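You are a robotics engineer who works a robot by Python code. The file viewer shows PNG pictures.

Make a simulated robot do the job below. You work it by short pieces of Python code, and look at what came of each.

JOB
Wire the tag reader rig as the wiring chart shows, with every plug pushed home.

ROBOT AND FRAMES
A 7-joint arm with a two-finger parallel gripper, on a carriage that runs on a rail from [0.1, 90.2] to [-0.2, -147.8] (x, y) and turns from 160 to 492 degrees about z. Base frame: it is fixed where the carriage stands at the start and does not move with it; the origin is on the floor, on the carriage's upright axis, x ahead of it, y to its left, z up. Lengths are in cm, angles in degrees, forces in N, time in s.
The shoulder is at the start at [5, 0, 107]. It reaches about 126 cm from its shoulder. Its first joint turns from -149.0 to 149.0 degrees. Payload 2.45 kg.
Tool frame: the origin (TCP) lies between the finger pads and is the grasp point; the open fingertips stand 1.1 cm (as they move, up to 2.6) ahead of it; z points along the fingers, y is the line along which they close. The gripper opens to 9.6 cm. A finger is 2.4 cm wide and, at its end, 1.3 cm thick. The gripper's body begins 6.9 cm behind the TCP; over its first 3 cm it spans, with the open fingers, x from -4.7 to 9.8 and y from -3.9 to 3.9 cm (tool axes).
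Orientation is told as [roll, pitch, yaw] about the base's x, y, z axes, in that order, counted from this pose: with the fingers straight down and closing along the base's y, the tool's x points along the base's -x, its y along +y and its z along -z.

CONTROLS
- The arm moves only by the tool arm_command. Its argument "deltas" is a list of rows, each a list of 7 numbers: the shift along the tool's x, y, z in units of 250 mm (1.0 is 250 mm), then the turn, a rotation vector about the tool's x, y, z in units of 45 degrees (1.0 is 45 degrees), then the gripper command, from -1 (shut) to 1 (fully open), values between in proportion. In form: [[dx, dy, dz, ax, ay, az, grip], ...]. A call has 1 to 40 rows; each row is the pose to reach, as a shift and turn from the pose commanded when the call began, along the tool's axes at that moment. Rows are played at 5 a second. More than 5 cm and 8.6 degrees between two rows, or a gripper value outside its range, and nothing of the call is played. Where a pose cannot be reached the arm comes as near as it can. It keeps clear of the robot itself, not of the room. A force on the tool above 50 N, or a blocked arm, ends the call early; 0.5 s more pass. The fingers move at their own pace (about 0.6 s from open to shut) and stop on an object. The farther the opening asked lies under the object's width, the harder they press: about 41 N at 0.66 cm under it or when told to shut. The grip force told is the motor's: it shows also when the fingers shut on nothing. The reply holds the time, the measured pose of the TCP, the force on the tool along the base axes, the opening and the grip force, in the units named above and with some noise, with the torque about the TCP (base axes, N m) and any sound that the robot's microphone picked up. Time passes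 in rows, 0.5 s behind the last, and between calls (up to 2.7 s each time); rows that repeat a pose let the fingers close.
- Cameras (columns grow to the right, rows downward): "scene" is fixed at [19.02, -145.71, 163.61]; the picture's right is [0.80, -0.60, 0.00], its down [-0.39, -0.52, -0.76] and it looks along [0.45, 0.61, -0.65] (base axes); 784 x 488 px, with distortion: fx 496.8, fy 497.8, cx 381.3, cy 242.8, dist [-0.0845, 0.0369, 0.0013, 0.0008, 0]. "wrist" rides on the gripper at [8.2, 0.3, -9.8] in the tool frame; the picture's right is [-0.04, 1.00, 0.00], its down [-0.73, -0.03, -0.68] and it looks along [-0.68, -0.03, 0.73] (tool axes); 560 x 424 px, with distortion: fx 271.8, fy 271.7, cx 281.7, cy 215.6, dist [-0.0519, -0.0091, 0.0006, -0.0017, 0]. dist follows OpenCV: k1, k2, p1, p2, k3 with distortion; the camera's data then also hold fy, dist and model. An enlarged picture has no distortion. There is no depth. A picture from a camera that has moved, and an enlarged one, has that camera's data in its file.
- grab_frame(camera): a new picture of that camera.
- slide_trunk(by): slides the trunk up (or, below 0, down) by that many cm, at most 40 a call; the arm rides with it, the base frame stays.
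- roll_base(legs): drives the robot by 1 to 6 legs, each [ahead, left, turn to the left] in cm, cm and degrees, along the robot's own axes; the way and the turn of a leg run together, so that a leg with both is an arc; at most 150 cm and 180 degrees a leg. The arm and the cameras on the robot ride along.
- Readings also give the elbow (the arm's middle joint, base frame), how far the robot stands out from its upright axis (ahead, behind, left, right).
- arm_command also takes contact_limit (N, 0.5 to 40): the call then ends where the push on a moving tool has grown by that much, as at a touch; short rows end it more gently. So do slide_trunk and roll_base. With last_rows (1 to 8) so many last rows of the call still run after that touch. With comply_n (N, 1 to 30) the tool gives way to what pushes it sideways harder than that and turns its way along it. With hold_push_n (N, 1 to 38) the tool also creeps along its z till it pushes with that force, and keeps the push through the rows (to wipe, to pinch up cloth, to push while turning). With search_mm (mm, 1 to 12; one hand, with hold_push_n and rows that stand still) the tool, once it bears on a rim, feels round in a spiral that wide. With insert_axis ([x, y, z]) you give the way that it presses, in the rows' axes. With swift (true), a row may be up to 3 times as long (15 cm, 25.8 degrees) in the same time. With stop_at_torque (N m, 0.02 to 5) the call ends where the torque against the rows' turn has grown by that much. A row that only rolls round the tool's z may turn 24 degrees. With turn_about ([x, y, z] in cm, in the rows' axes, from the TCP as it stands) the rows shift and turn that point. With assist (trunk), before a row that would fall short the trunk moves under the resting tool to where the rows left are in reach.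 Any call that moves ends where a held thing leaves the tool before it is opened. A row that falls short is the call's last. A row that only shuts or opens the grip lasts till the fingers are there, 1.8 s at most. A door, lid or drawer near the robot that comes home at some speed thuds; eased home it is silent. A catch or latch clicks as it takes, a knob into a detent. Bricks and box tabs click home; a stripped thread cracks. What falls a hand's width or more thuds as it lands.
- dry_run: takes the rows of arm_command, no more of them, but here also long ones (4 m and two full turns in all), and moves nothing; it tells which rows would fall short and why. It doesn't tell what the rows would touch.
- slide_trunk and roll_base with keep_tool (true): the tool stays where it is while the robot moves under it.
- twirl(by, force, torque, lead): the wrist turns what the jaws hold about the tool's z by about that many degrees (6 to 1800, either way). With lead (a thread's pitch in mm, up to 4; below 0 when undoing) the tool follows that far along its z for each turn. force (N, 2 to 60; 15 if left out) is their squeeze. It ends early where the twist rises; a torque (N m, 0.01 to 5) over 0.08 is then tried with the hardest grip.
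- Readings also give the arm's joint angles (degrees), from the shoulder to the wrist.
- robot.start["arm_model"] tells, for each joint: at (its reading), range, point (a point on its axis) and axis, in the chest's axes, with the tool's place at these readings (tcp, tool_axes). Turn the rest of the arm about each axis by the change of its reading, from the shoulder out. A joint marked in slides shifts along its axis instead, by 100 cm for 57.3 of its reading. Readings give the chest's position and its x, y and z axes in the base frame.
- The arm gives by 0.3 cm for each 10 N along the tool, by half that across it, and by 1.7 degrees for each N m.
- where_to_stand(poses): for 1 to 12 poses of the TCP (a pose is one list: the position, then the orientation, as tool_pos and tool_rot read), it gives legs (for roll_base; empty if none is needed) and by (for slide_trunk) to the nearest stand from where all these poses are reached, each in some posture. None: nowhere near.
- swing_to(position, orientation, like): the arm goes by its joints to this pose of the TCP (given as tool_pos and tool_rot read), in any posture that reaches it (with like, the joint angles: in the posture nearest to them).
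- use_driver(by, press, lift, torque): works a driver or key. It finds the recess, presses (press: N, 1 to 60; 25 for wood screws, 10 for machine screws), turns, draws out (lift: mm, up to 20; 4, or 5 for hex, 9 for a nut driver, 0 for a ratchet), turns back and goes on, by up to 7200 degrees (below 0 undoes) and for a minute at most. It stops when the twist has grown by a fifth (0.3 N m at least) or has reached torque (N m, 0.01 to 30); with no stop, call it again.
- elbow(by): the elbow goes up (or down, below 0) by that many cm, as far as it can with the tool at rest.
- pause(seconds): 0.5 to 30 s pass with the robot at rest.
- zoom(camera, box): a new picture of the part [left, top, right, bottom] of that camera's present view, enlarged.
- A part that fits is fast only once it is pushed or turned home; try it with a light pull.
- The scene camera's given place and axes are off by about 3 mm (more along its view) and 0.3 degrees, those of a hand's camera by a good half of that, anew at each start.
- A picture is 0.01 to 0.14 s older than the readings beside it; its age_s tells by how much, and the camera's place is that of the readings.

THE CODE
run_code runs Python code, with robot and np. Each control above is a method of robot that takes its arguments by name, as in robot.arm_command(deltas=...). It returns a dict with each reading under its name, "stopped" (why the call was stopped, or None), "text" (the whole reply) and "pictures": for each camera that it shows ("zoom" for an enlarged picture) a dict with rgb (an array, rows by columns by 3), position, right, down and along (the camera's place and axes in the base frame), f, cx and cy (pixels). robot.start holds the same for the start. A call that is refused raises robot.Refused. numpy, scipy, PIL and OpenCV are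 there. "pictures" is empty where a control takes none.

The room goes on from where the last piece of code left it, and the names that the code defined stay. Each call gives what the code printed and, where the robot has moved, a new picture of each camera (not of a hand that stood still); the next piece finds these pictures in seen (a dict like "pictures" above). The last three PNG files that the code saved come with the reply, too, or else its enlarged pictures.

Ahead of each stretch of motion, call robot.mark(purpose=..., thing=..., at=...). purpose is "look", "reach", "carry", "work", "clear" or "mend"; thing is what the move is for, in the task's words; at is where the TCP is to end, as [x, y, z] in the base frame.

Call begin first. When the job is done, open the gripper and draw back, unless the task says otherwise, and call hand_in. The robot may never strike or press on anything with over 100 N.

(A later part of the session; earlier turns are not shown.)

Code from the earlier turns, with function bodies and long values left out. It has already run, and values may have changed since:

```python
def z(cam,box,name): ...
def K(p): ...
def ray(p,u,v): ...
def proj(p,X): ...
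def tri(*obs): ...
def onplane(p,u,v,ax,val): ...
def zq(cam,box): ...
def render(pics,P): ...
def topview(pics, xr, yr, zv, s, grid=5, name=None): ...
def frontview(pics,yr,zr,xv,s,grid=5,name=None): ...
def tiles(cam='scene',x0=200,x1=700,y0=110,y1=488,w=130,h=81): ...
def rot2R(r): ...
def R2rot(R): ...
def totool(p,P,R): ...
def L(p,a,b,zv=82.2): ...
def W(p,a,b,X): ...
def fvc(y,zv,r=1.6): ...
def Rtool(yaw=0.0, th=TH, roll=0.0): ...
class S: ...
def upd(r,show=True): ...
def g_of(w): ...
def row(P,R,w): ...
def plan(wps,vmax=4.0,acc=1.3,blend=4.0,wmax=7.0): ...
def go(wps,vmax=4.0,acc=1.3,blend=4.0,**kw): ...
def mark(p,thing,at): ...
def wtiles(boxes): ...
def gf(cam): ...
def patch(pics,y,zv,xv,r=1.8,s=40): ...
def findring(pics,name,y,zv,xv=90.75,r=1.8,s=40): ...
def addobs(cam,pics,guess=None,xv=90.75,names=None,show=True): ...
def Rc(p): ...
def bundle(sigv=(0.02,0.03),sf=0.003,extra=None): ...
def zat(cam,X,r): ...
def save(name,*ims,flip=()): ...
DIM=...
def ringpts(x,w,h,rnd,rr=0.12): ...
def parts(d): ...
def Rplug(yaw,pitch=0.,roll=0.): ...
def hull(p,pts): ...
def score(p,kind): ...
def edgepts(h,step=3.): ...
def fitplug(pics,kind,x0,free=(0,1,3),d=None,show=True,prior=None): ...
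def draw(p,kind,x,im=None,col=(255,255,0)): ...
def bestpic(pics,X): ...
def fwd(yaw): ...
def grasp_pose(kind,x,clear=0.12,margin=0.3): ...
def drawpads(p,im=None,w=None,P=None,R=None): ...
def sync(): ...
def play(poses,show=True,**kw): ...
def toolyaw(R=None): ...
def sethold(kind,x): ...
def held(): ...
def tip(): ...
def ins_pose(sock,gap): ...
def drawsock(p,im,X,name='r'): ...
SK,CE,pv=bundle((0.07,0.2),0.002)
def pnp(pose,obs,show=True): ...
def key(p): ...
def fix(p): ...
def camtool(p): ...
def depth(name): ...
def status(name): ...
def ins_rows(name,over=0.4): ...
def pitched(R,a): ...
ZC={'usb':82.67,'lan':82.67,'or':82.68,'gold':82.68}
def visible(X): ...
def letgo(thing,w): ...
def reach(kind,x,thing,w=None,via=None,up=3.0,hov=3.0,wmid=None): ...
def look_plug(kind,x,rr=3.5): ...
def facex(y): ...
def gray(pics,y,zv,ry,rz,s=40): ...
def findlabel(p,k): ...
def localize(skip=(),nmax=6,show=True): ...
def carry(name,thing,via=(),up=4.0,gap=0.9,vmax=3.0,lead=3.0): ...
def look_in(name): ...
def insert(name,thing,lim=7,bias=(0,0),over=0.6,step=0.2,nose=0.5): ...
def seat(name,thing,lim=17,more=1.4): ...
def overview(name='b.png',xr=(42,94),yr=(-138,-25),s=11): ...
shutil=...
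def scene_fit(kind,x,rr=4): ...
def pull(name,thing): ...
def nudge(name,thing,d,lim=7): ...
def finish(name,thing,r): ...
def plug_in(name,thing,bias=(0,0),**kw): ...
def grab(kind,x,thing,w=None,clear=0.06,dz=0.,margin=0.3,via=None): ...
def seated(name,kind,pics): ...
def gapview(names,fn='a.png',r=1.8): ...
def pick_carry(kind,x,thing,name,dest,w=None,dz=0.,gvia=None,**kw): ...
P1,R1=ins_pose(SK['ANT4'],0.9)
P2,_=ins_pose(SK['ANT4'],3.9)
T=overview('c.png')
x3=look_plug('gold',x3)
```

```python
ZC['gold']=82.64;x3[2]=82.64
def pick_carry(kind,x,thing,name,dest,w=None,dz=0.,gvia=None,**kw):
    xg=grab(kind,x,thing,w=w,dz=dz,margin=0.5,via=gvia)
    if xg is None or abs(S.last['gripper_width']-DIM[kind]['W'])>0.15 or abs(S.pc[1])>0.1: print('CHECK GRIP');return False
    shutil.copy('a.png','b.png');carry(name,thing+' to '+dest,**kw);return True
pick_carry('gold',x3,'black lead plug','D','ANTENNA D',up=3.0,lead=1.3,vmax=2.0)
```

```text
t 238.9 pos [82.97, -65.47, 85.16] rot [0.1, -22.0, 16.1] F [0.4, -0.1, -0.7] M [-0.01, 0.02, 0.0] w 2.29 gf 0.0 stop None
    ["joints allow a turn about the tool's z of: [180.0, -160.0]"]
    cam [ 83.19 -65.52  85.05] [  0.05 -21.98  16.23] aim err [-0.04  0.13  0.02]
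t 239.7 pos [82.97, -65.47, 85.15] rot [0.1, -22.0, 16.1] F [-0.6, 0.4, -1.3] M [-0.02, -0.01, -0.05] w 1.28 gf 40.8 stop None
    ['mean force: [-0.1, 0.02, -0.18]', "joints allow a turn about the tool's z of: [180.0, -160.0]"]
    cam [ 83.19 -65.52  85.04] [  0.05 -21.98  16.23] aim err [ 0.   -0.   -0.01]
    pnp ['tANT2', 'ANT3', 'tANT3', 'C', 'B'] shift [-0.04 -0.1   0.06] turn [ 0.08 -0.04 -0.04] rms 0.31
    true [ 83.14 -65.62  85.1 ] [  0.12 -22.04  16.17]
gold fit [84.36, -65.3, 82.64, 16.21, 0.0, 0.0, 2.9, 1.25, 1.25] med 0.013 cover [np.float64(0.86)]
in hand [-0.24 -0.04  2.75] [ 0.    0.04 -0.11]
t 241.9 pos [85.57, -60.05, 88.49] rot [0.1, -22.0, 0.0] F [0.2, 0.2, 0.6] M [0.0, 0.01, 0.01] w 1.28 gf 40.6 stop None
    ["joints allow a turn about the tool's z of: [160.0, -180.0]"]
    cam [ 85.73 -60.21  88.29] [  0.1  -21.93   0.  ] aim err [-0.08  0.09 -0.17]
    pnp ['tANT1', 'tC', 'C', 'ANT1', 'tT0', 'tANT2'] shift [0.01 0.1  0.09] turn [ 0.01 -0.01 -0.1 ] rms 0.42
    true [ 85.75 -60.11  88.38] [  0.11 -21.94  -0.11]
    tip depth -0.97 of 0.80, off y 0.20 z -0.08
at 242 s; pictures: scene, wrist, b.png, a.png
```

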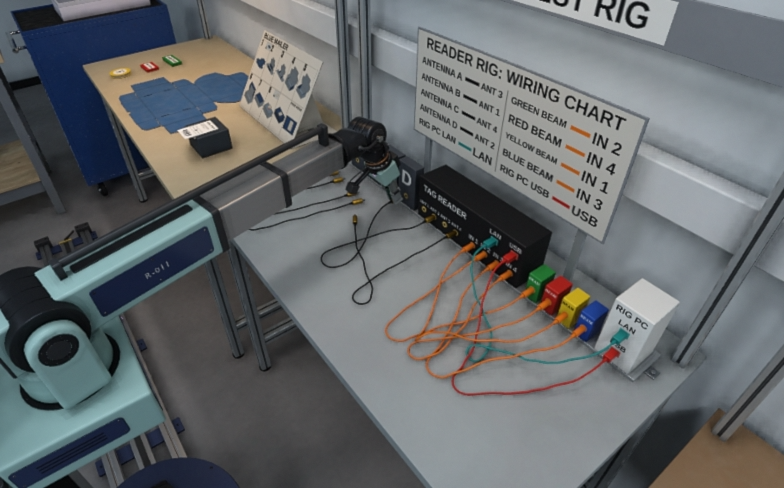

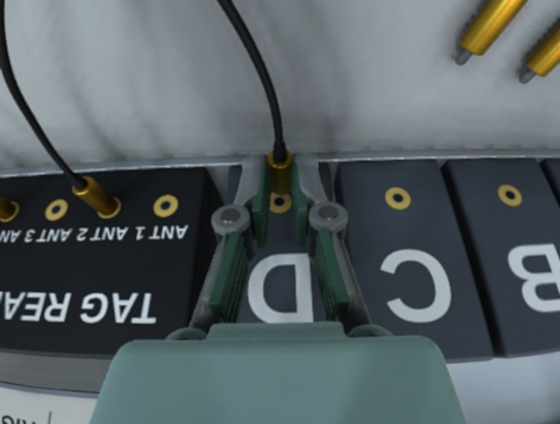

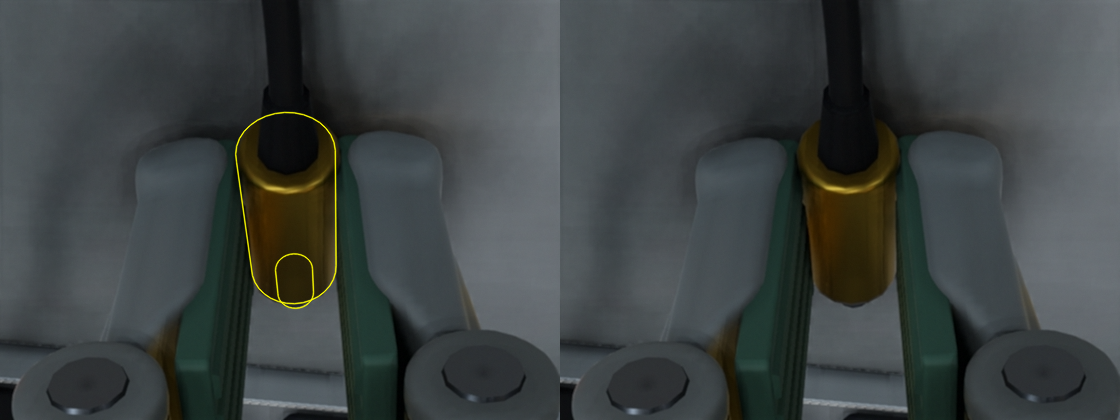

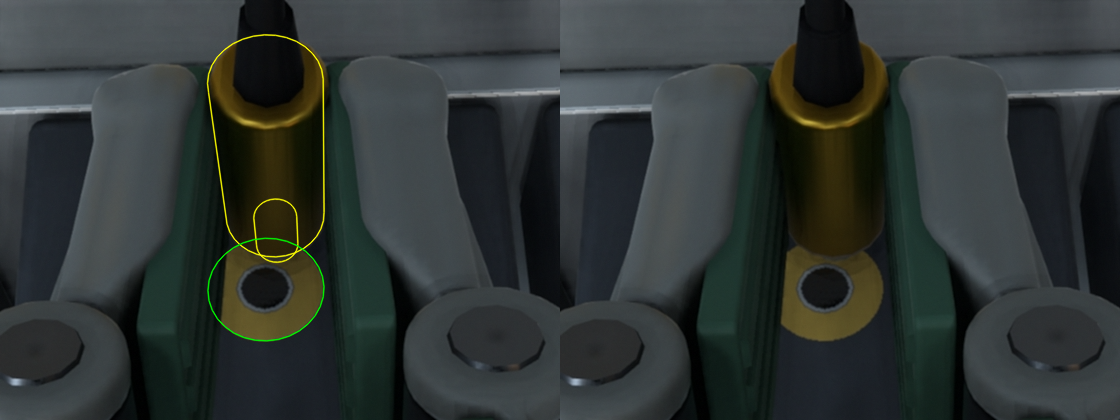

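```python
ok=plug_in('D','black lead plug into ANTENNA D',lim=16,over=1.3,nose=0.7,bias=(-0.02,0))
print('TCP to face',SK['D'][0]-S.P[0])
if ok: letgo('black lead plug',2.1)
T=overview('c.png')
```

```text
t 245.2 pos [87.49, -60.34, 88.38] rot [0.5, -22.7, -0.1] F [-2.6, 0.7, 1.4] M [0.03, 0.0, 0.05] w 1.28 gf 40.2 stop stopped in row 14: the force on the tool changed by as much as was asked; the commanded pose now lies on the row's line, as far along as the tool got
    ["joints allow a turn about the tool's z of: [160.0, -180.0]", 'heard: snap', "stopped in row 14: the force on the tool changed by as much as was asked; the commanded pose now lies on the row's line, as far along as the tool got"]
    cam [ 87.56 -60.19  88.4 ] [  0.58 -22.57  -0.11] aim err [-1.25  0.09 -0.04]
    pnp ['tANT1', 'tC', 'C', 'ANT1', 'tT0', 'tANT2'] shift [ 0.02 -0.18  0.08] turn [-0.   -0.   -0.09] rms 0.31
    true [ 87.58 -60.38  88.47] [  0.57 -22.58  -0.19]
    tip depth 0.90 of 0.80, off y -0.04 z 0.04
t 246.1 pos [87.45, -60.31, 88.34] rot [0.4, -23.4, -0.4] F [5.6, 1.3, 3.2] M [0.01, -0.22, 0.05] w 1.28 gf 41.2 stop None
    ['mean force: [5.12, 0.84, 2.03]', "joints allow a turn about the tool's z of: [160.0, -180.0]"]
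    cam [ 87.45 -60.17  88.29] [  0.4  -23.56  -0.36] aim err [ 0.16  0.2  -0.09]
    pnp ['tANT1', 'tC', 'C', 'ANT1', 'tT0', 'tANT2'] shift [ 0.09 -0.18  0.13] turn [-0.04  0.02 -0.14] rms 0.46
    true [ 87.54 -60.35  88.42] [  0.35 -23.54  -0.48]
    tip depth 0.89 of 0.80, off y -0.05 z 0.05
    pull: moved 0.00 HOLDS
TCP to face 2.6733304516729532
t 247.2 pos [87.44, -60.31, 88.33] rot [0.4, -23.6, -0.2] F [-0.7, 0.3, -0.4] M [0.0, 0.0, 0.0] w 2.03 gf 0.1 stop None
    ['mean force: [0.44, 0.14, 0.2]', "joints allow a turn about the tool's z of: [160.0, -180.0]"]
    cam [ 87.44 -60.17  88.29] [  0.38 -23.58  -0.32] aim err [-0.1   0.18 -0.13]
at 247 s; pictures: scene, wrist, a.png, c.png
```

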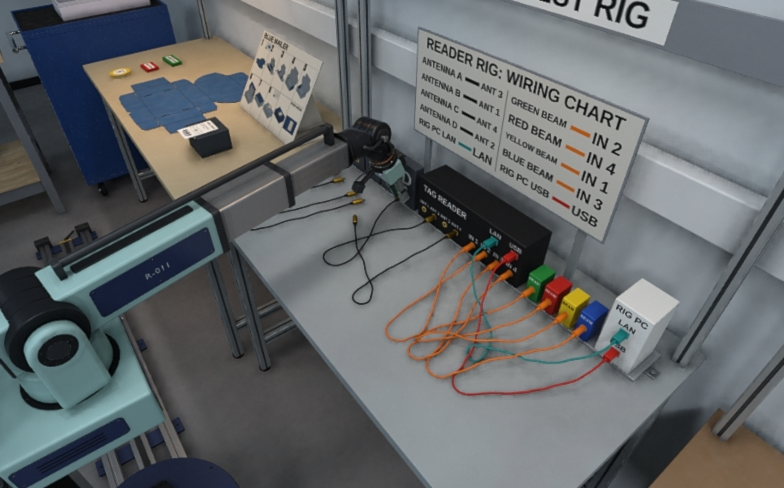

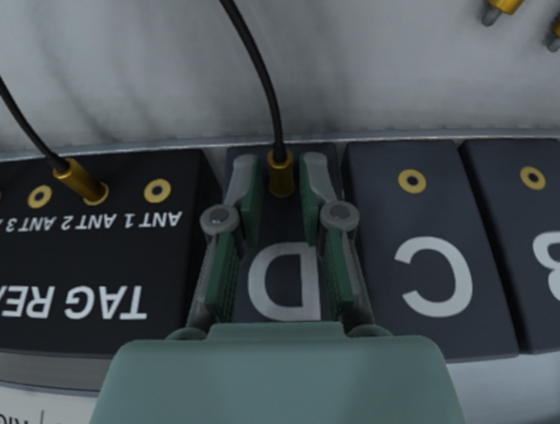

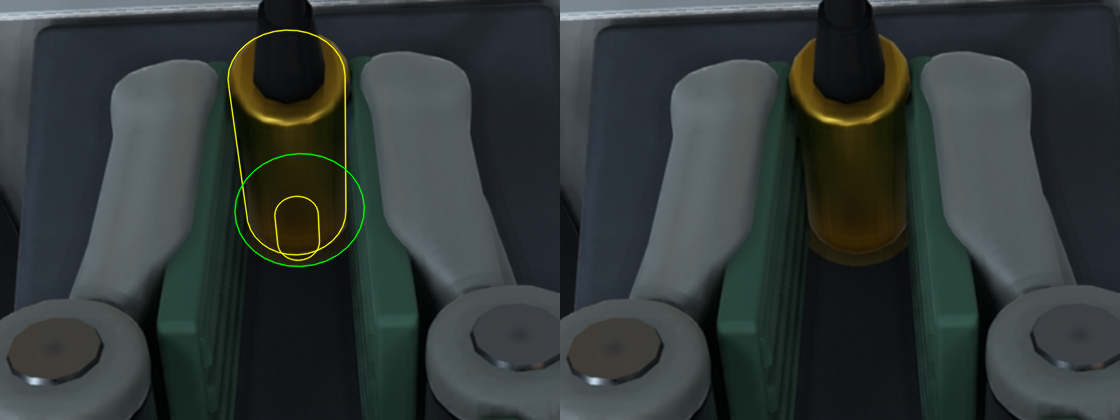

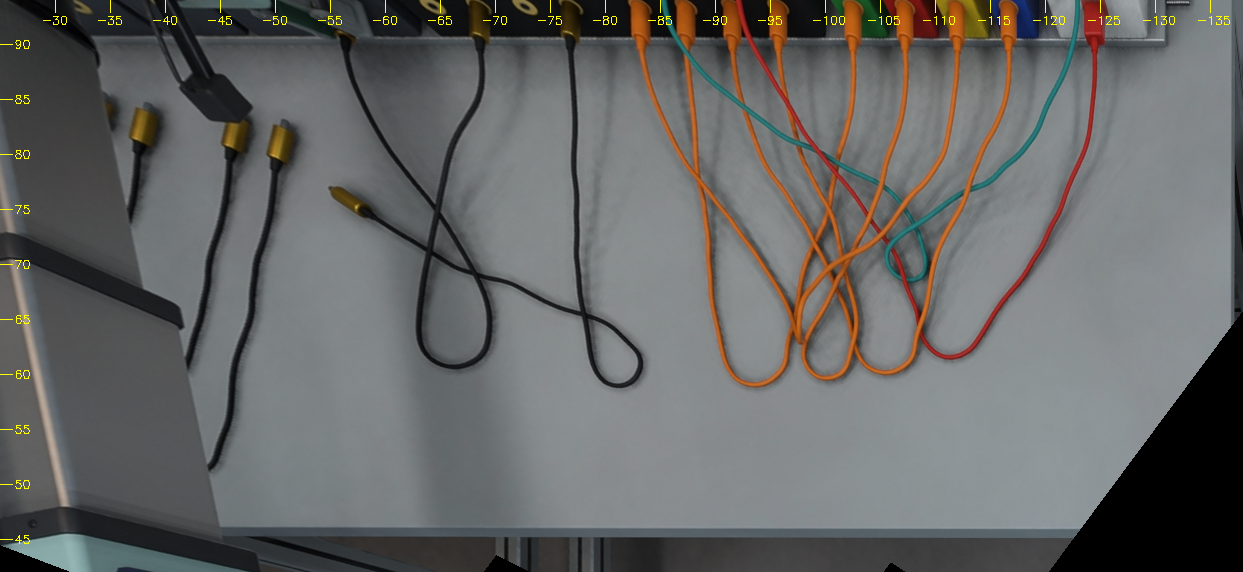

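```python
x4=scene_fit('gold',[75.4,-57.1,53])
reach('gold',x4,'black lead plug',w=2.3,via=[[80,-57.5,90.5]])
x4=look_plug('gold',x4);xw=fitplug([S.h],'gold',x4,free=(0,1,2,3,4))
```

```text
gold fit [75.47, -57.25, 82.64, 55.09, 0.0, 0.0, 2.9, 1.25, 1.25] med 0.011 cover [np.float64(0.89)]
t 250.6 pos [74.54, -58.17, 88.34] rot [0.6, -21.5, 54.9] F [0.7, -0.3, 0.0] M [0.03, 0.02, -0.01] w 2.23 gf 0.0 stop None
    ["joints allow a turn about the tool's z of: [220.0, -120.0]"]
    cam [ 74.59 -58.12  88.25] [  0.47 -21.54  54.99] aim err [-0.34 -0.1   0.22]
    pnp ['tD', 'C', 'tA', 'A'] shift [ 0.12 -0.24  0.12] turn [-0.03 -0.07 -0.11] rms 0.33
    true [ 74.71 -58.36  88.38] [  0.4  -21.56  54.91]
gold fit [75.44, -57.27, 82.64, 55.14, 0.0, 0.0, 2.9, 1.25, 1.25] med 0.009 cover [np.float64(0.9)]
gold fit [75.46, -57.23, 82.6, 55.4, 0.0, 0.0, 2.9, 1.25, 1.25] med 0.006 cover [np.float64(0.9)]
gold fit [75.48, -57.21, 82.56, 56.09, 0.59, 0.0, 2.9, 1.25, 1.25] med 0.004 cover [np.float64(0.91)]
at 251 s; pictures: scene, wrist, c.png, a.png
```

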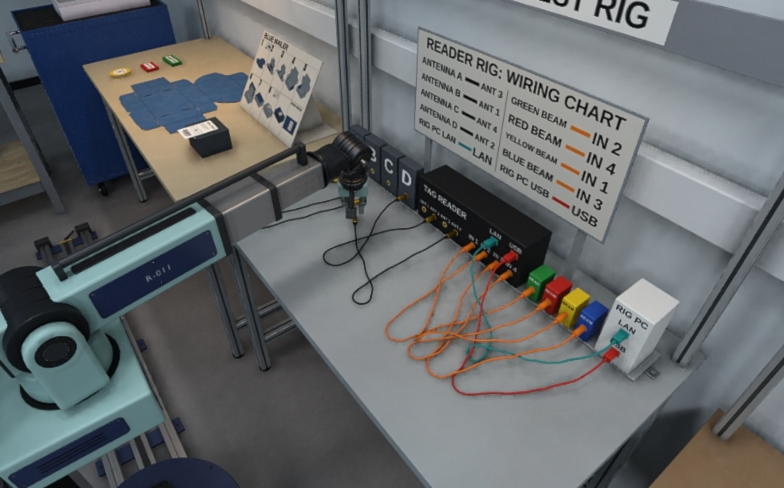

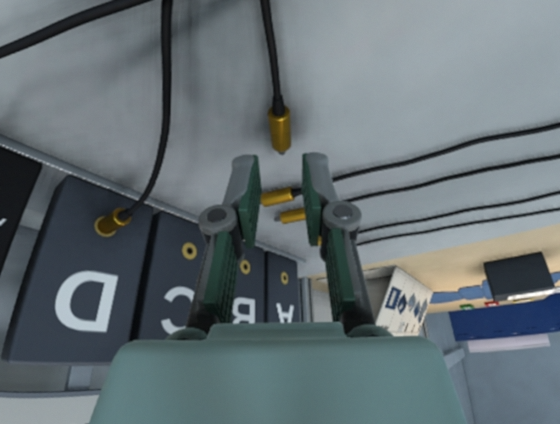

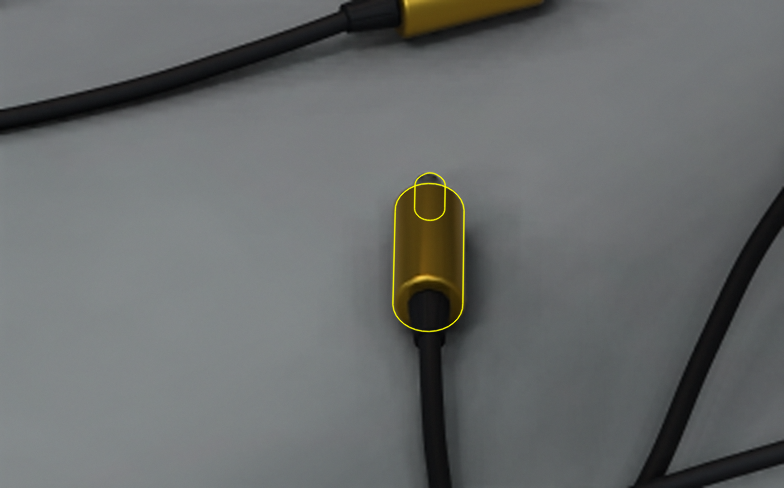

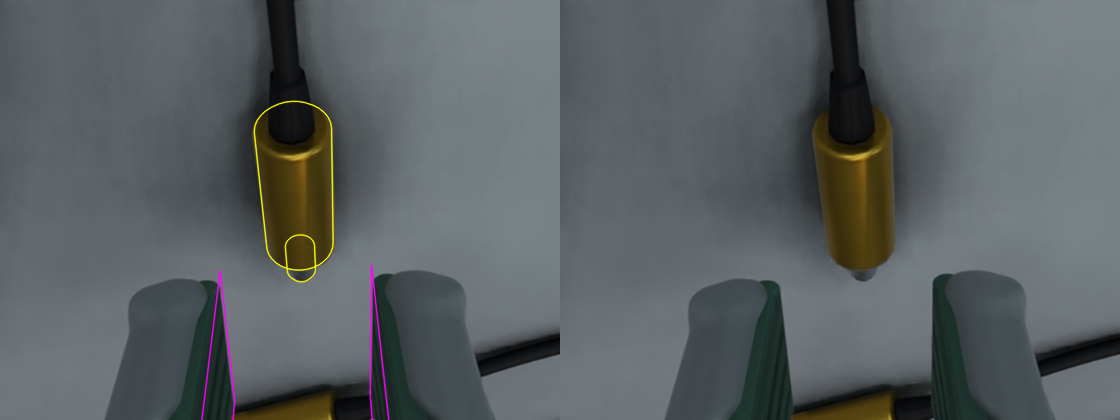

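```python
x4[3]=55.5
pick_carry('gold',x4,'black lead plug','C','ANTENNA C',up=3.2,lead=2.5,vmax=2.5)
T=overview('c.png')
```

```text
t 252.6 pos [74.79, -58.12, 84.88] rot [0.1, -21.8, 55.5] F [0.5, -1.1, -1.6] M [0.0, -0.01, -0.01] w 2.23 gf 0.0 stop None
    ["joints allow a turn about the tool's z of: [220.0, -120.0]"]
    cam [ 74.86 -58.13  84.92] [  0.15 -21.99  55.52] aim err [ 0.07  0.08 -0.11]
t 253.1 pos [74.79, -58.12, 84.88] rot [0.1, -21.8, 55.5] F [-0.4, 0.4, -0.9] M [0.01, 0.0, -0.01] w 1.33 gf 40.9 stop None
    ['mean force: [-0.2, -0.1, 0.05]', "joints allow a turn about the tool's z of: [220.0, -120.0]"]
    cam [ 74.86 -58.13  84.91] [  0.15 -21.99  55.52] aim err [ 0.    0.   -0.01]
    pnp ['C'] shift [ 0.12 -0.15  0.  ] turn [ 0.01  0.   -0.17] rms 0.15
    true [ 74.99 -58.28  84.92] [  0.15 -22.    55.35]
gold fit [75.67, -57.3, 82.64, 55.4, 0.0, 0.0, 2.9, 1.25, 1.25] med 0.011 cover [np.float64(0.86)]
in hand [-0.26 -0.01  2.56] [ 0.   -0.   -0.14]
t 256.4 pos [85.65, -52.21, 88.34] rot [0.1, -21.9, -0.2] F [0.1, 0.5, 0.3] M [0.0, -0.03, 0.03] w 1.33 gf 41.3 stop None
    ["joints allow a turn about the tool's z of: [150.0, -190.0]"]
    cam [ 85.72 -52.17  88.28] [  0.06 -21.96  -0.21] aim err [-0.16  0.37  0.01]
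    pnp ['tB', 'B', 'tD', 'tA', 'A', 'tANT1'] shift [ 0.01 -0.01 -0.  ] turn [-0.02  0.2  -0.15] rms 0.65
    true [ 85.74 -52.18  88.27] [  0.04 -21.76  -0.35]
    tip depth -1.06 of 0.80, off y 0.35 z -0.01
at 256 s; pictures: scene, wrist, b.png, a.png, c.png
```

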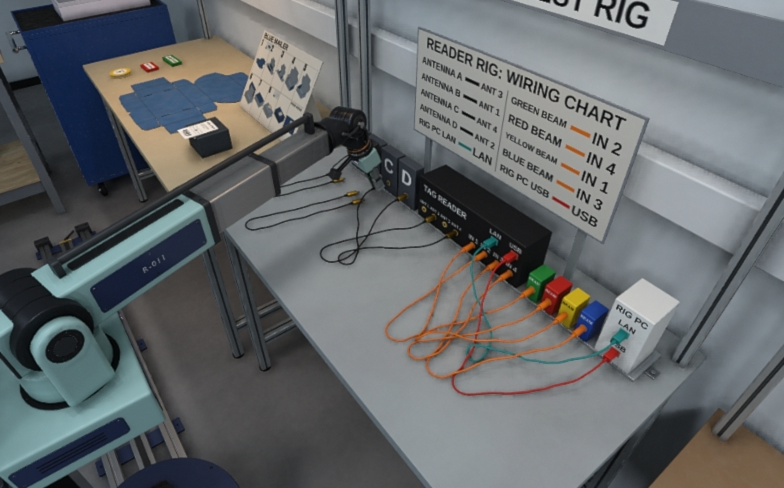

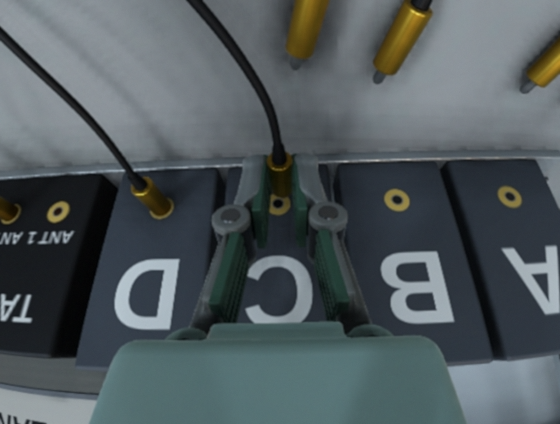

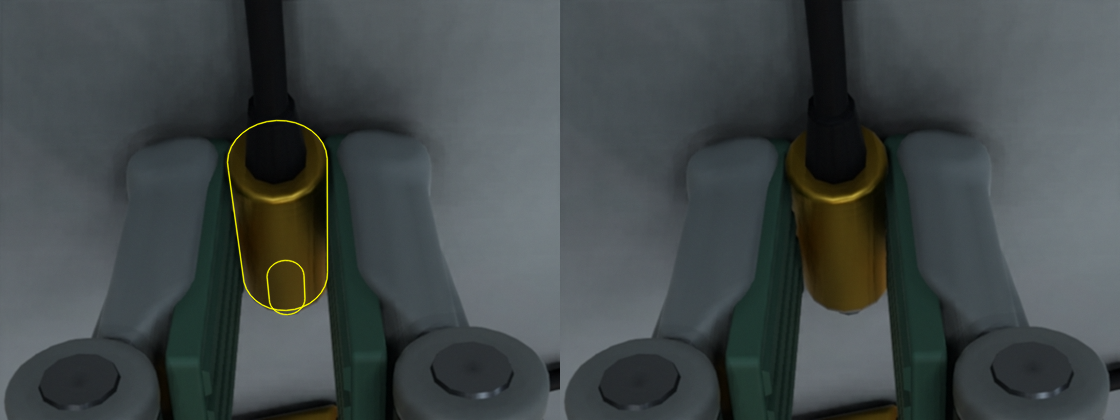

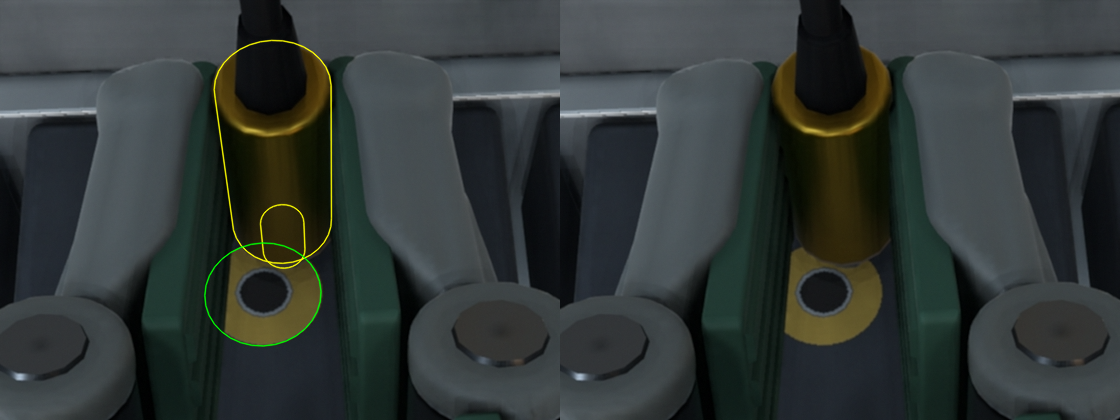

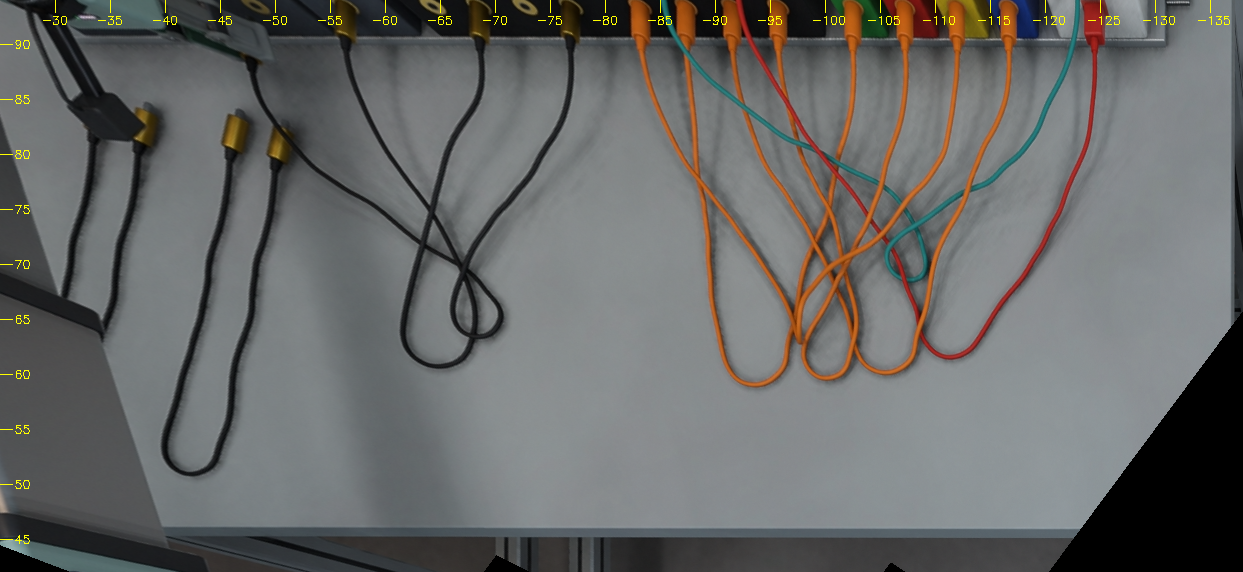

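```python
GAIN=0.68
ok=plug_in('C','black lead plug into ANTENNA C',bias=(-0.02,0.02))
print('TCP to face',SK['C'][0]-S.P[0])
if ok: letgo('black lead plug',2.1)
T=overview('c.png')
```

```text
t 258.9 pos [87.2, -52.66, 88.28] rot [0.3, -22.3, -0.2] F [-0.1, 0.8, -0.5] M [0.01, 0.01, -0.02] w 1.25 gf 40.3 stop stopped in row 10: the force on the tool changed by as much as was asked; the commanded pose now lies on the row's line, as far along as the tool got
    ["joints allow a turn about the tool's z of: [150.0, -190.0]", "stopped in row 10: the force on the tool changed by as much as was asked; the commanded pose now lies on the row's line, as far along as the tool got"]
    cam [ 87.12 -52.57  88.08] [  0.14 -22.34  -0.24] aim err [-1.06 -0.12 -0.21]
    pnp ['tD', 'B', 'tB', 'tANT1', 'ANT1', 'A'] shift [0.07 0.02 0.18] turn [ 0.04  0.06 -0.07] rms 0.39
    true [ 87.2  -52.56  88.26] [  0.18 -22.27  -0.33]
    tip depth 0.42 of 0.80, off y -0.02 z 0.01
t 260.9 pos [87.53, -52.56, 88.11] rot [0.4, -22.3, -0.3] F [-2.5, -0.5, -0.4] M [-0.02, 0.07, -0.05] w 1.25 gf 40.8 stop stopped in row 7: the force on the tool changed by as much as was asked; the commanded pose now lies on the row's line, as far along as the tool got
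    ["joints allow a turn about the tool's z of: [150.0, -190.0]", 'heard: snap', "stopped in row 7: the force on the tool changed by as much as was asked; the commanded pose now lies on the row's line, as far along as the tool got"]
    cam [ 87.63 -52.65  88.25] [  0.22 -22.37  -0.21] aim err [-1.32 -0.09 -0.01]
    pnp ['tD', 'tB', 'B', 'tANT1', 'ANT1', 'A'] shift [0.02 0.1  0.03] turn [ 0.06  0.15 -0.13] rms 0.54
    true [ 87.65 -52.56  88.27] [  0.28 -22.22  -0.37]
    tip depth 0.88 of 0.80, off y -0.02 z 0.01
t 261.7 pos [87.5, -52.55, 88.07] rot [0.4, -23.1, -0.5] F [1.7, -1.1, 1.1] M [-0.05, -0.01, -0.06] w 1.25 gf 40.8 stop None
    ['mean force: [1.45, -1.42, -0.43]', "joints allow a turn about the tool's z of: [150.0, -190.0]"]
    cam [ 87.58 -52.61  88.12] [  0.25 -23.1   -0.4 ] aim err [ 0.22 -0.05 -0.06]
    pnp ['tD', 'B', 'tB', 'tANT1', 'ANT1', 'A'] shift [0.04 0.05 0.11] turn [ 0.07  0.1  -0.04] rms 0.49
    true [ 87.62 -52.55  88.23] [  0.32 -23.    -0.48]
    tip depth 0.87 of 0.80, off y -0.02 z 0.02
    pull: moved 0.00 HOLDS
TCP to face 2.6163645765665393
t 262.3 pos [87.39, -52.39, 88.27] rot [0.4, -23.1, 0.1] F [1.0, -0.5, -0.8] M [-0.02, -0.01, 0.04] w 2.05 gf 0.1 stop None
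    ['mean force: [0.61, -1.36, -0.03]', "joints allow a turn about the tool's z of: [150.0, -190.0]"]
    cam [ 87.48 -52.49  88.18] [  0.22 -23.09   0.14] aim err [-0.14  0.06 -0.05]
at 262 s; pictures: scene, wrist, a.png, c.png
```

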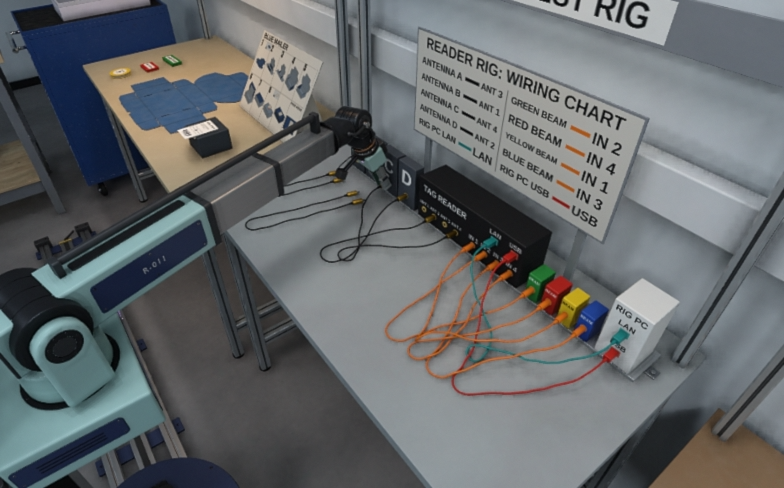

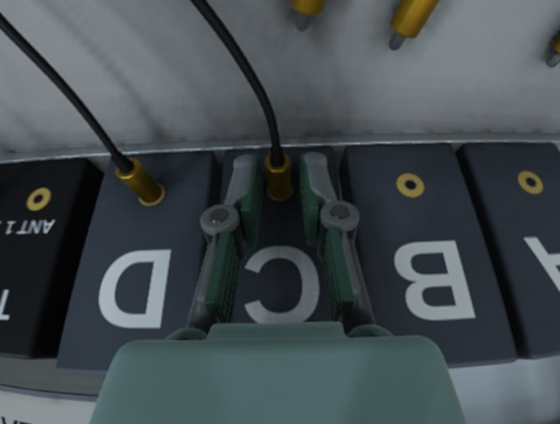

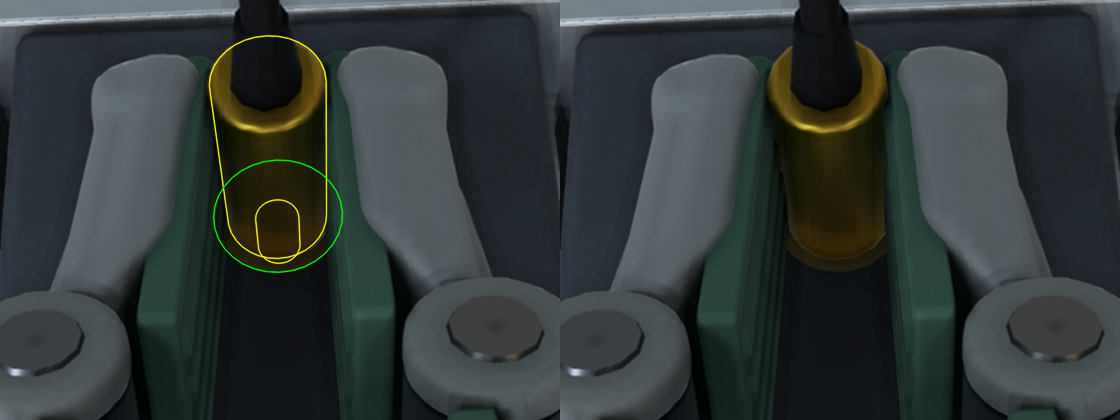

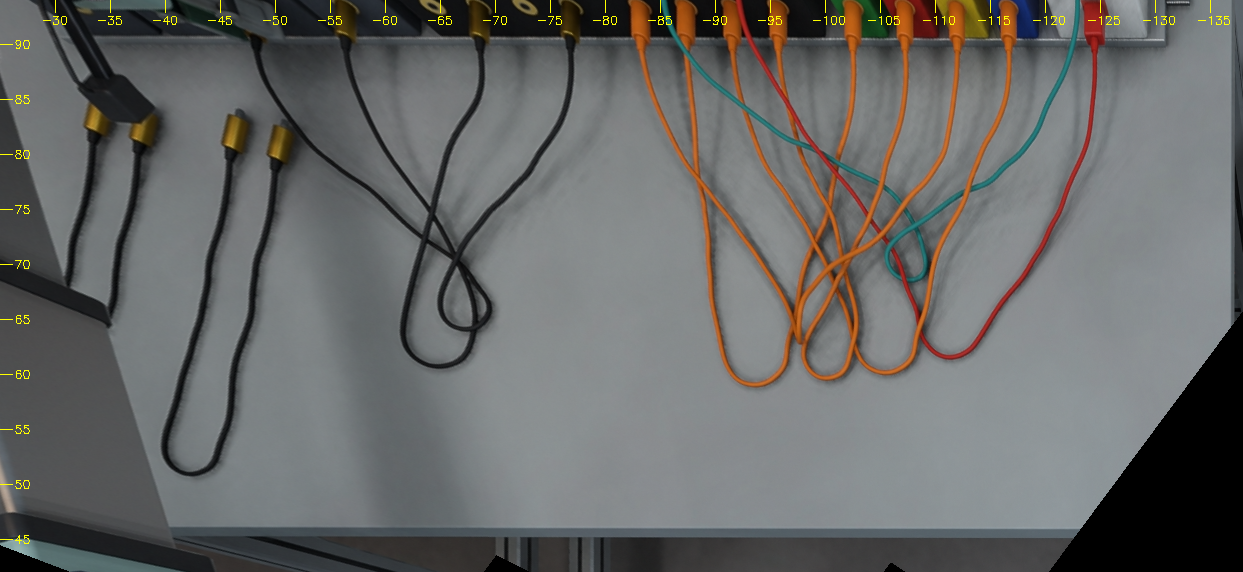

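```python
GAIN=0.72
x2=np.array([80.7,-50.8,82.64,-12.4,0,0])
reach('gold',x2,'black lead plug',w=2.2,via=[[82,-50.3,90.5]],hov=3.2)
x2=look_plug('gold',x2);xw=fitplug([S.h],'gold',x2,free=(0,1,2,3,4))
```

```text
t 264.1 pos [79.72, -50.51, 88.27] rot [0.0, -21.9, -12.7] F [-0.2, -0.2, 0.2] M [-0.03, -0.02, 0.03] w 2.17 gf 0.1 stop None
    ["joints allow a turn about the tool's z of: [130.0, -200.0]"]
    cam [ 79.64 -50.55  88.34] [ -0.09 -21.92 -12.79] aim err [-0.15  0.05  0.11]
    pnp ['tB', 'B', 'tA', 'A', 'tANT1', 'ANT1'] shift [0.17 0.2  0.01] turn [0.   0.11 0.03] rms 0.70
    true [ 79.81 -50.36  88.35] [ -0.12 -21.82 -12.75]
gold fit [80.65, -50.79, 82.64, -13.48, 0.0, 0.0, 2.9, 1.25, 1.25] med 0.004 cover [np.float64(0.91)]
gold fit [80.62, -50.78, 82.67, -13.69, 0.0, 0.0, 2.9, 1.25, 1.25] med 0.002 cover [np.float64(0.91)]
gold fit [80.58, -50.77, 82.71, -13.31, -0.65, 0.0, 2.9, 1.25, 1.25] med 0.003 cover [np.float64(0.9)]
at 264 s; pictures: scene, wrist, a.png
```

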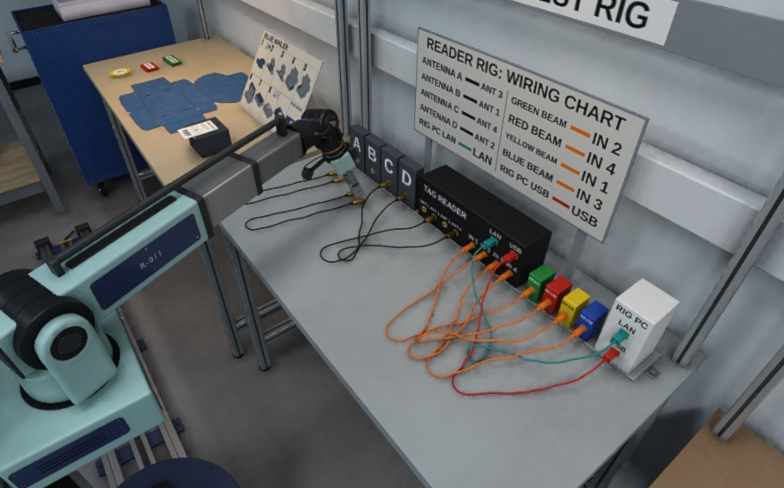

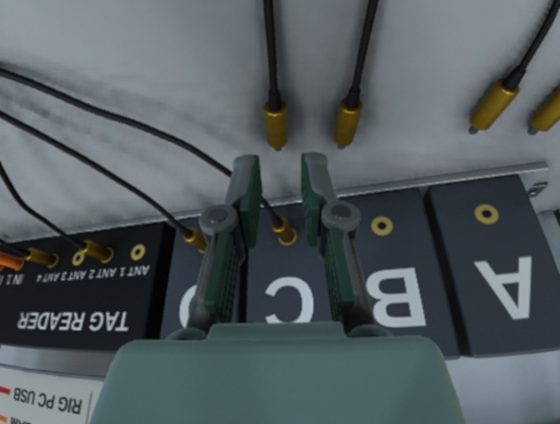

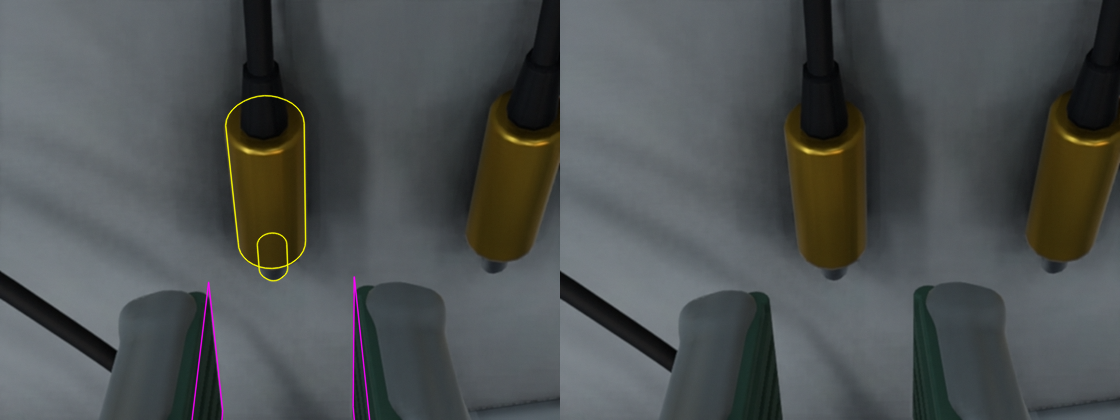

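```python
pick_carry('gold',x2,'black lead plug','ANT1','ANT 1',up=6.3,lead=1.2,via=[[82.5,-63,91.8],[84.5,-67.6,90.6]],vmax=2.8)
T=overview('c.png')
```

```text
t 266.2 pos [79.49, -50.87, 84.96] rot [0.0, -21.9, -13.2] F [0.1, -0.6, -0.8] M [0.01, 0.03, -0.02] w 2.17 gf 0.1 stop None
    ["joints allow a turn about the tool's z of: [130.0, -200.0]"]
    cam [ 79.44 -50.79  84.77] [ -0.03 -21.92 -13.11] aim err [-0.11 -0.27 -0.26]
t 267.0 pos [79.53, -50.79, 84.94] rot [0.0, -21.9, -13.2] F [0.7, 0.8, -0.2] M [0.03, -0.02, -0.01] w 1.28 gf 40.3 stop None
    ['mean force: [0.11, 0.07, -0.03]', "joints allow a turn about the tool's z of: [130.0, -200.0]"]
    cam [ 79.38 -50.74  84.75] [ -0.04 -21.92 -13.11] aim err [-0.05  0.05 -0.02]
    pnp ['B', 'A', 'ANT1', 'tANT1', 'tANT2', 'tANT3'] shift [0.12 0.03 0.14] turn [-0.03 -0.06 -0.18] rms 0.25
    true [ 79.5  -50.72  84.89] [ -0.06 -21.99 -13.28]
gold fit [80.56, -50.98, 82.64, -13.3, 0.0, 0.0, 2.9, 1.25, 1.25] med 0.008 cover [np.float64(0.87)]
in hand [-0.17 -0.01  2.5 ] [ 0.   -0.01  0.05]
t 270.3 pos [85.92, -68.26, 88.36] rot [0.0, -22.0, -0.4] F [-0.4, 0.0, 1.0] M [0.03, -0.01, -0.01] w 1.28 gf 41.0 stop None
    ["joints allow a turn about the tool's z of: [160.0, -170.0]"]
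    cam [ 85.94 -68.13  88.27] [ -0.07 -22.02  -0.28] aim err [-0.01 -0.19  0.02]
    pnp ['tANT3', 'tD', 'tT1', 'ANT3', 'tANT4', 'tT2'] shift [ 0.02 -0.11  0.11] turn [-0.03 -0.01 -0.19] rms 0.31
    true [ 85.96 -68.24  88.38] [ -0.1  -22.02  -0.46]
    tip depth -0.89 of 0.80, off y -0.32 z 0.13
at 270 s; pictures: scene, wrist, b.png, a.png, c.png
```

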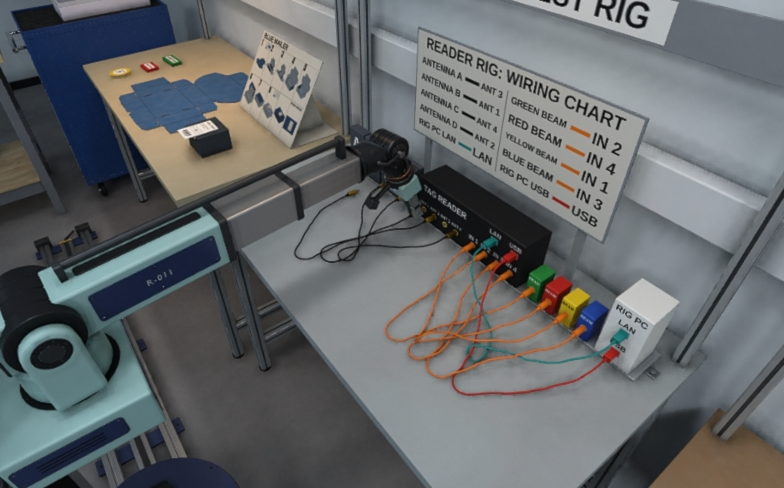

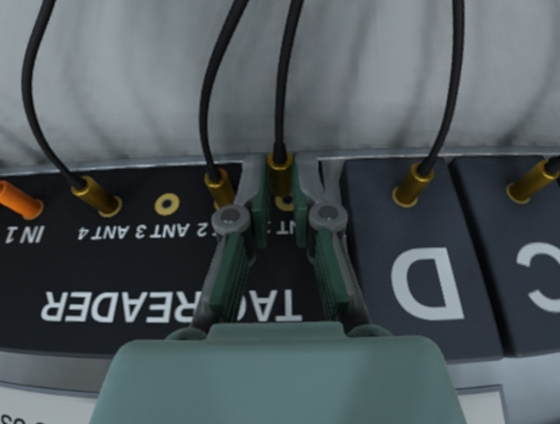

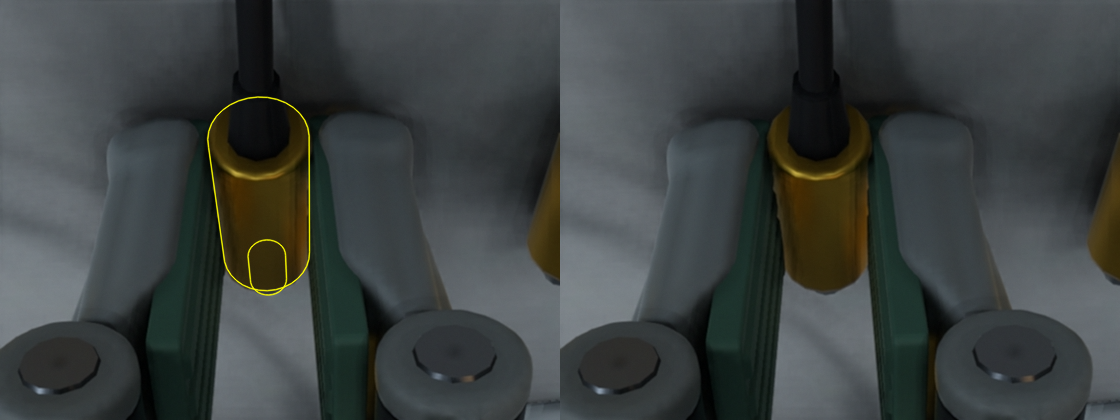

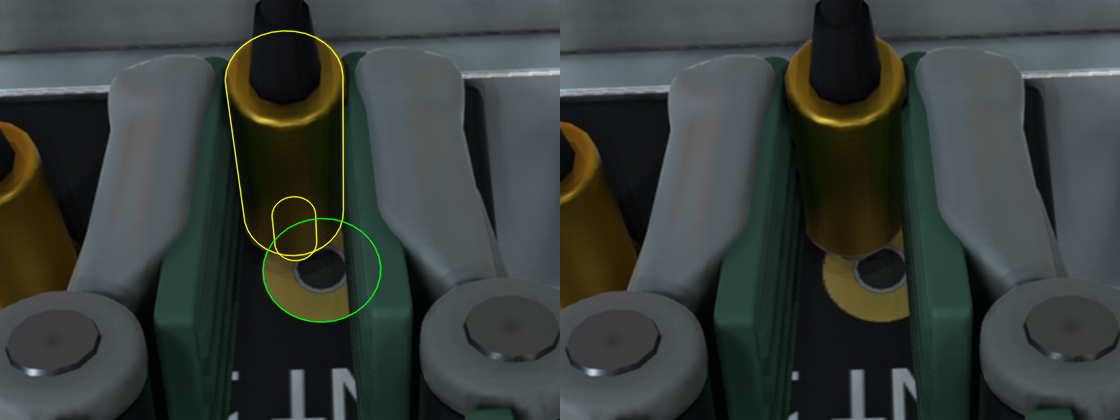

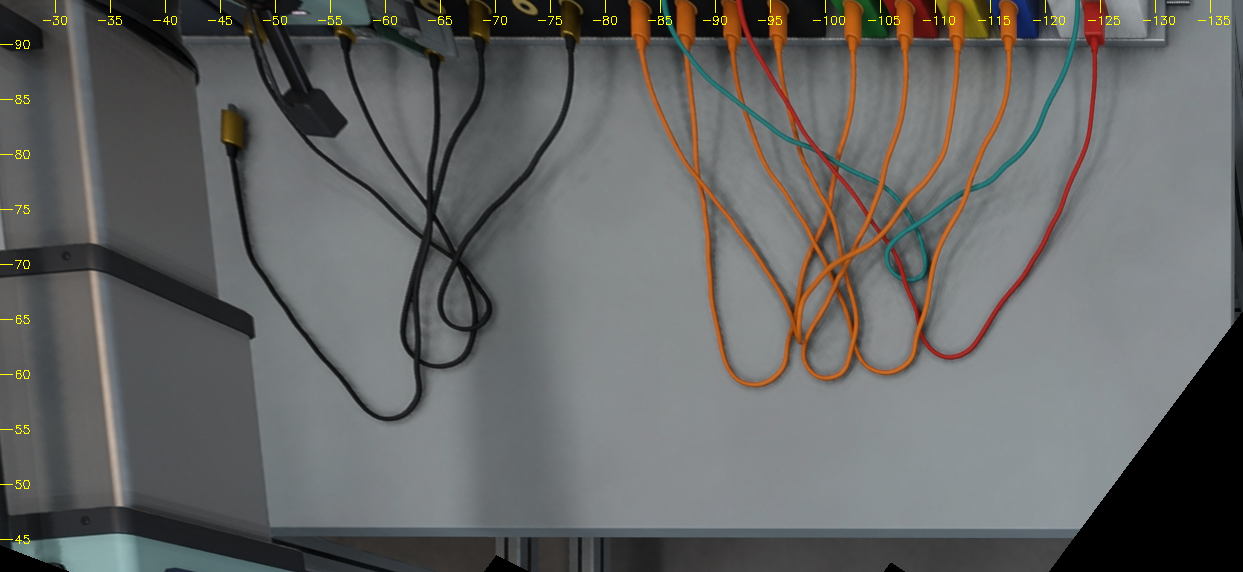

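```python
ok=plug_in('ANT1','black lead plug into ANT 1',bias=(-0.02,0.0))
print('TCP to face',SK['ANT1'][0]-S.P[0])
if ok:
    letgo('black lead plug',2.1)
    x2=scene_fit('gold',[81.8,-46.5,0])
```

```text
t 272.7 pos [87.12, -67.81, 88.09] rot [-0.2, -21.8, 0.0] F [-2.2, -2.5, 1.0] M [-0.05, -0.05, -0.07] w 1.28 gf 40.8 stop stopped in row 10: the force on the tool changed by as much as was asked; the commanded pose now lies on the row's line, as far along as the tool got
    ["joints allow a turn about the tool's z of: [160.0, -170.0]", "stopped in row 10: the force on the tool changed by as much as was asked; the commanded pose now lies on the row's line, as far along as the tool got"]
    cam [ 87.21 -67.91  88.14] [ -0.2  -21.85  -0.02] aim err [-1.03  0.14 -0.15]
    pnp ['tD', 'tANT3', 'ANT3', 'tT1', 'tANT4', 'tT2'] shift [-0.03 -0.01  0.08] turn [-0.04 -0.07 -0.11] rms 0.28
    true [ 87.18 -67.91  88.22] [ -0.25 -21.91  -0.12]
    tip depth 0.33 of 0.80, off y 0.02 z -0.03
t 274.7 pos [87.49, -67.83, 88.31] rot [-0.2, -22.3, 0.0] F [-2.7, -1.9, 2.6] M [-0.04, 0.06, -0.05] w 1.28 gf 40.7 stop stopped in row 7: the force on the tool changed by as much as was asked; the commanded pose now lies on the row's line, as far along as the tool got
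    ["joints allow a turn about the tool's z of: [160.0, -170.0]", 'heard: snap', "stopped in row 7: the force on the tool changed by as much as was asked; the commanded pose now lies on the row's line, as far along as the tool got"]
    cam [ 87.71 -67.93  88.14] [ -0.22 -22.18   0.13] aim err [-1.22 -0.01 -0.08]
    pnp ['tD', 'tANT3', 'ANT3', 'tT1', 'tANT4', 'tT2'] shift [-0.03  0.    0.07] turn [-0.07 -0.02 -0.13] rms 0.29
    true [ 87.68 -67.93  88.22] [ -0.3  -22.2    0.03]
    tip depth 0.84 of 0.80, off y 0.01 z -0.02
t 275.5 pos [87.44, -67.82, 88.26] rot [-0.1, -23.1, -0.1] F [3.0, -2.5, 2.3] M [-0.06, -0.1, -0.06] w 1.28 gf 41.0 stop None
    ['mean force: [1.76, -3.11, 2.03]', "joints allow a turn about the tool's z of: [160.0, -170.0]"]
    cam [ 87.58 -67.94  88.09] [ -0.12 -23.17  -0.13] aim err [ 0.2  -0.01 -0.04]
    pnp ['tD', 'tANT3', 'ANT3', 'tT1', 'tANT4', 'tT2'] shift [0.05 0.01 0.08] turn [-0.   -0.03 -0.17] rms 0.35
    true [ 87.63 -67.92  88.16] [ -0.12 -23.19  -0.3 ]
    tip depth 0.83 of 0.80, off y 0.01 z -0.02
    pull: moved 0.01 HOLDS
TCP to face 2.555159451571086
t 276.8 pos [87.45, -67.81, 88.26] rot [-0.1, -23.1, -0.2] F [-0.1, 0.4, -0.5] M [-0.02, 0.02, -0.01] w 2.01 gf 0.1 stop None
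    ['mean force: [-0.13, -0.66, 0.25]', "joints allow a turn about the tool's z of: [160.0, -170.0]"]
    cam [ 87.59 -67.92  88.1 ] [ -0.14 -23.16  -0.18] aim err [-0.04  0.   -0.07]
gold fit [82.03, -46.43, 82.64, 5.66, 0.0, 0.0, 2.9, 1.25, 1.25] med 0.04 cover [np.float64(0.93)]
at 277 s; pictures: scene, wrist, a.png, c.png
```

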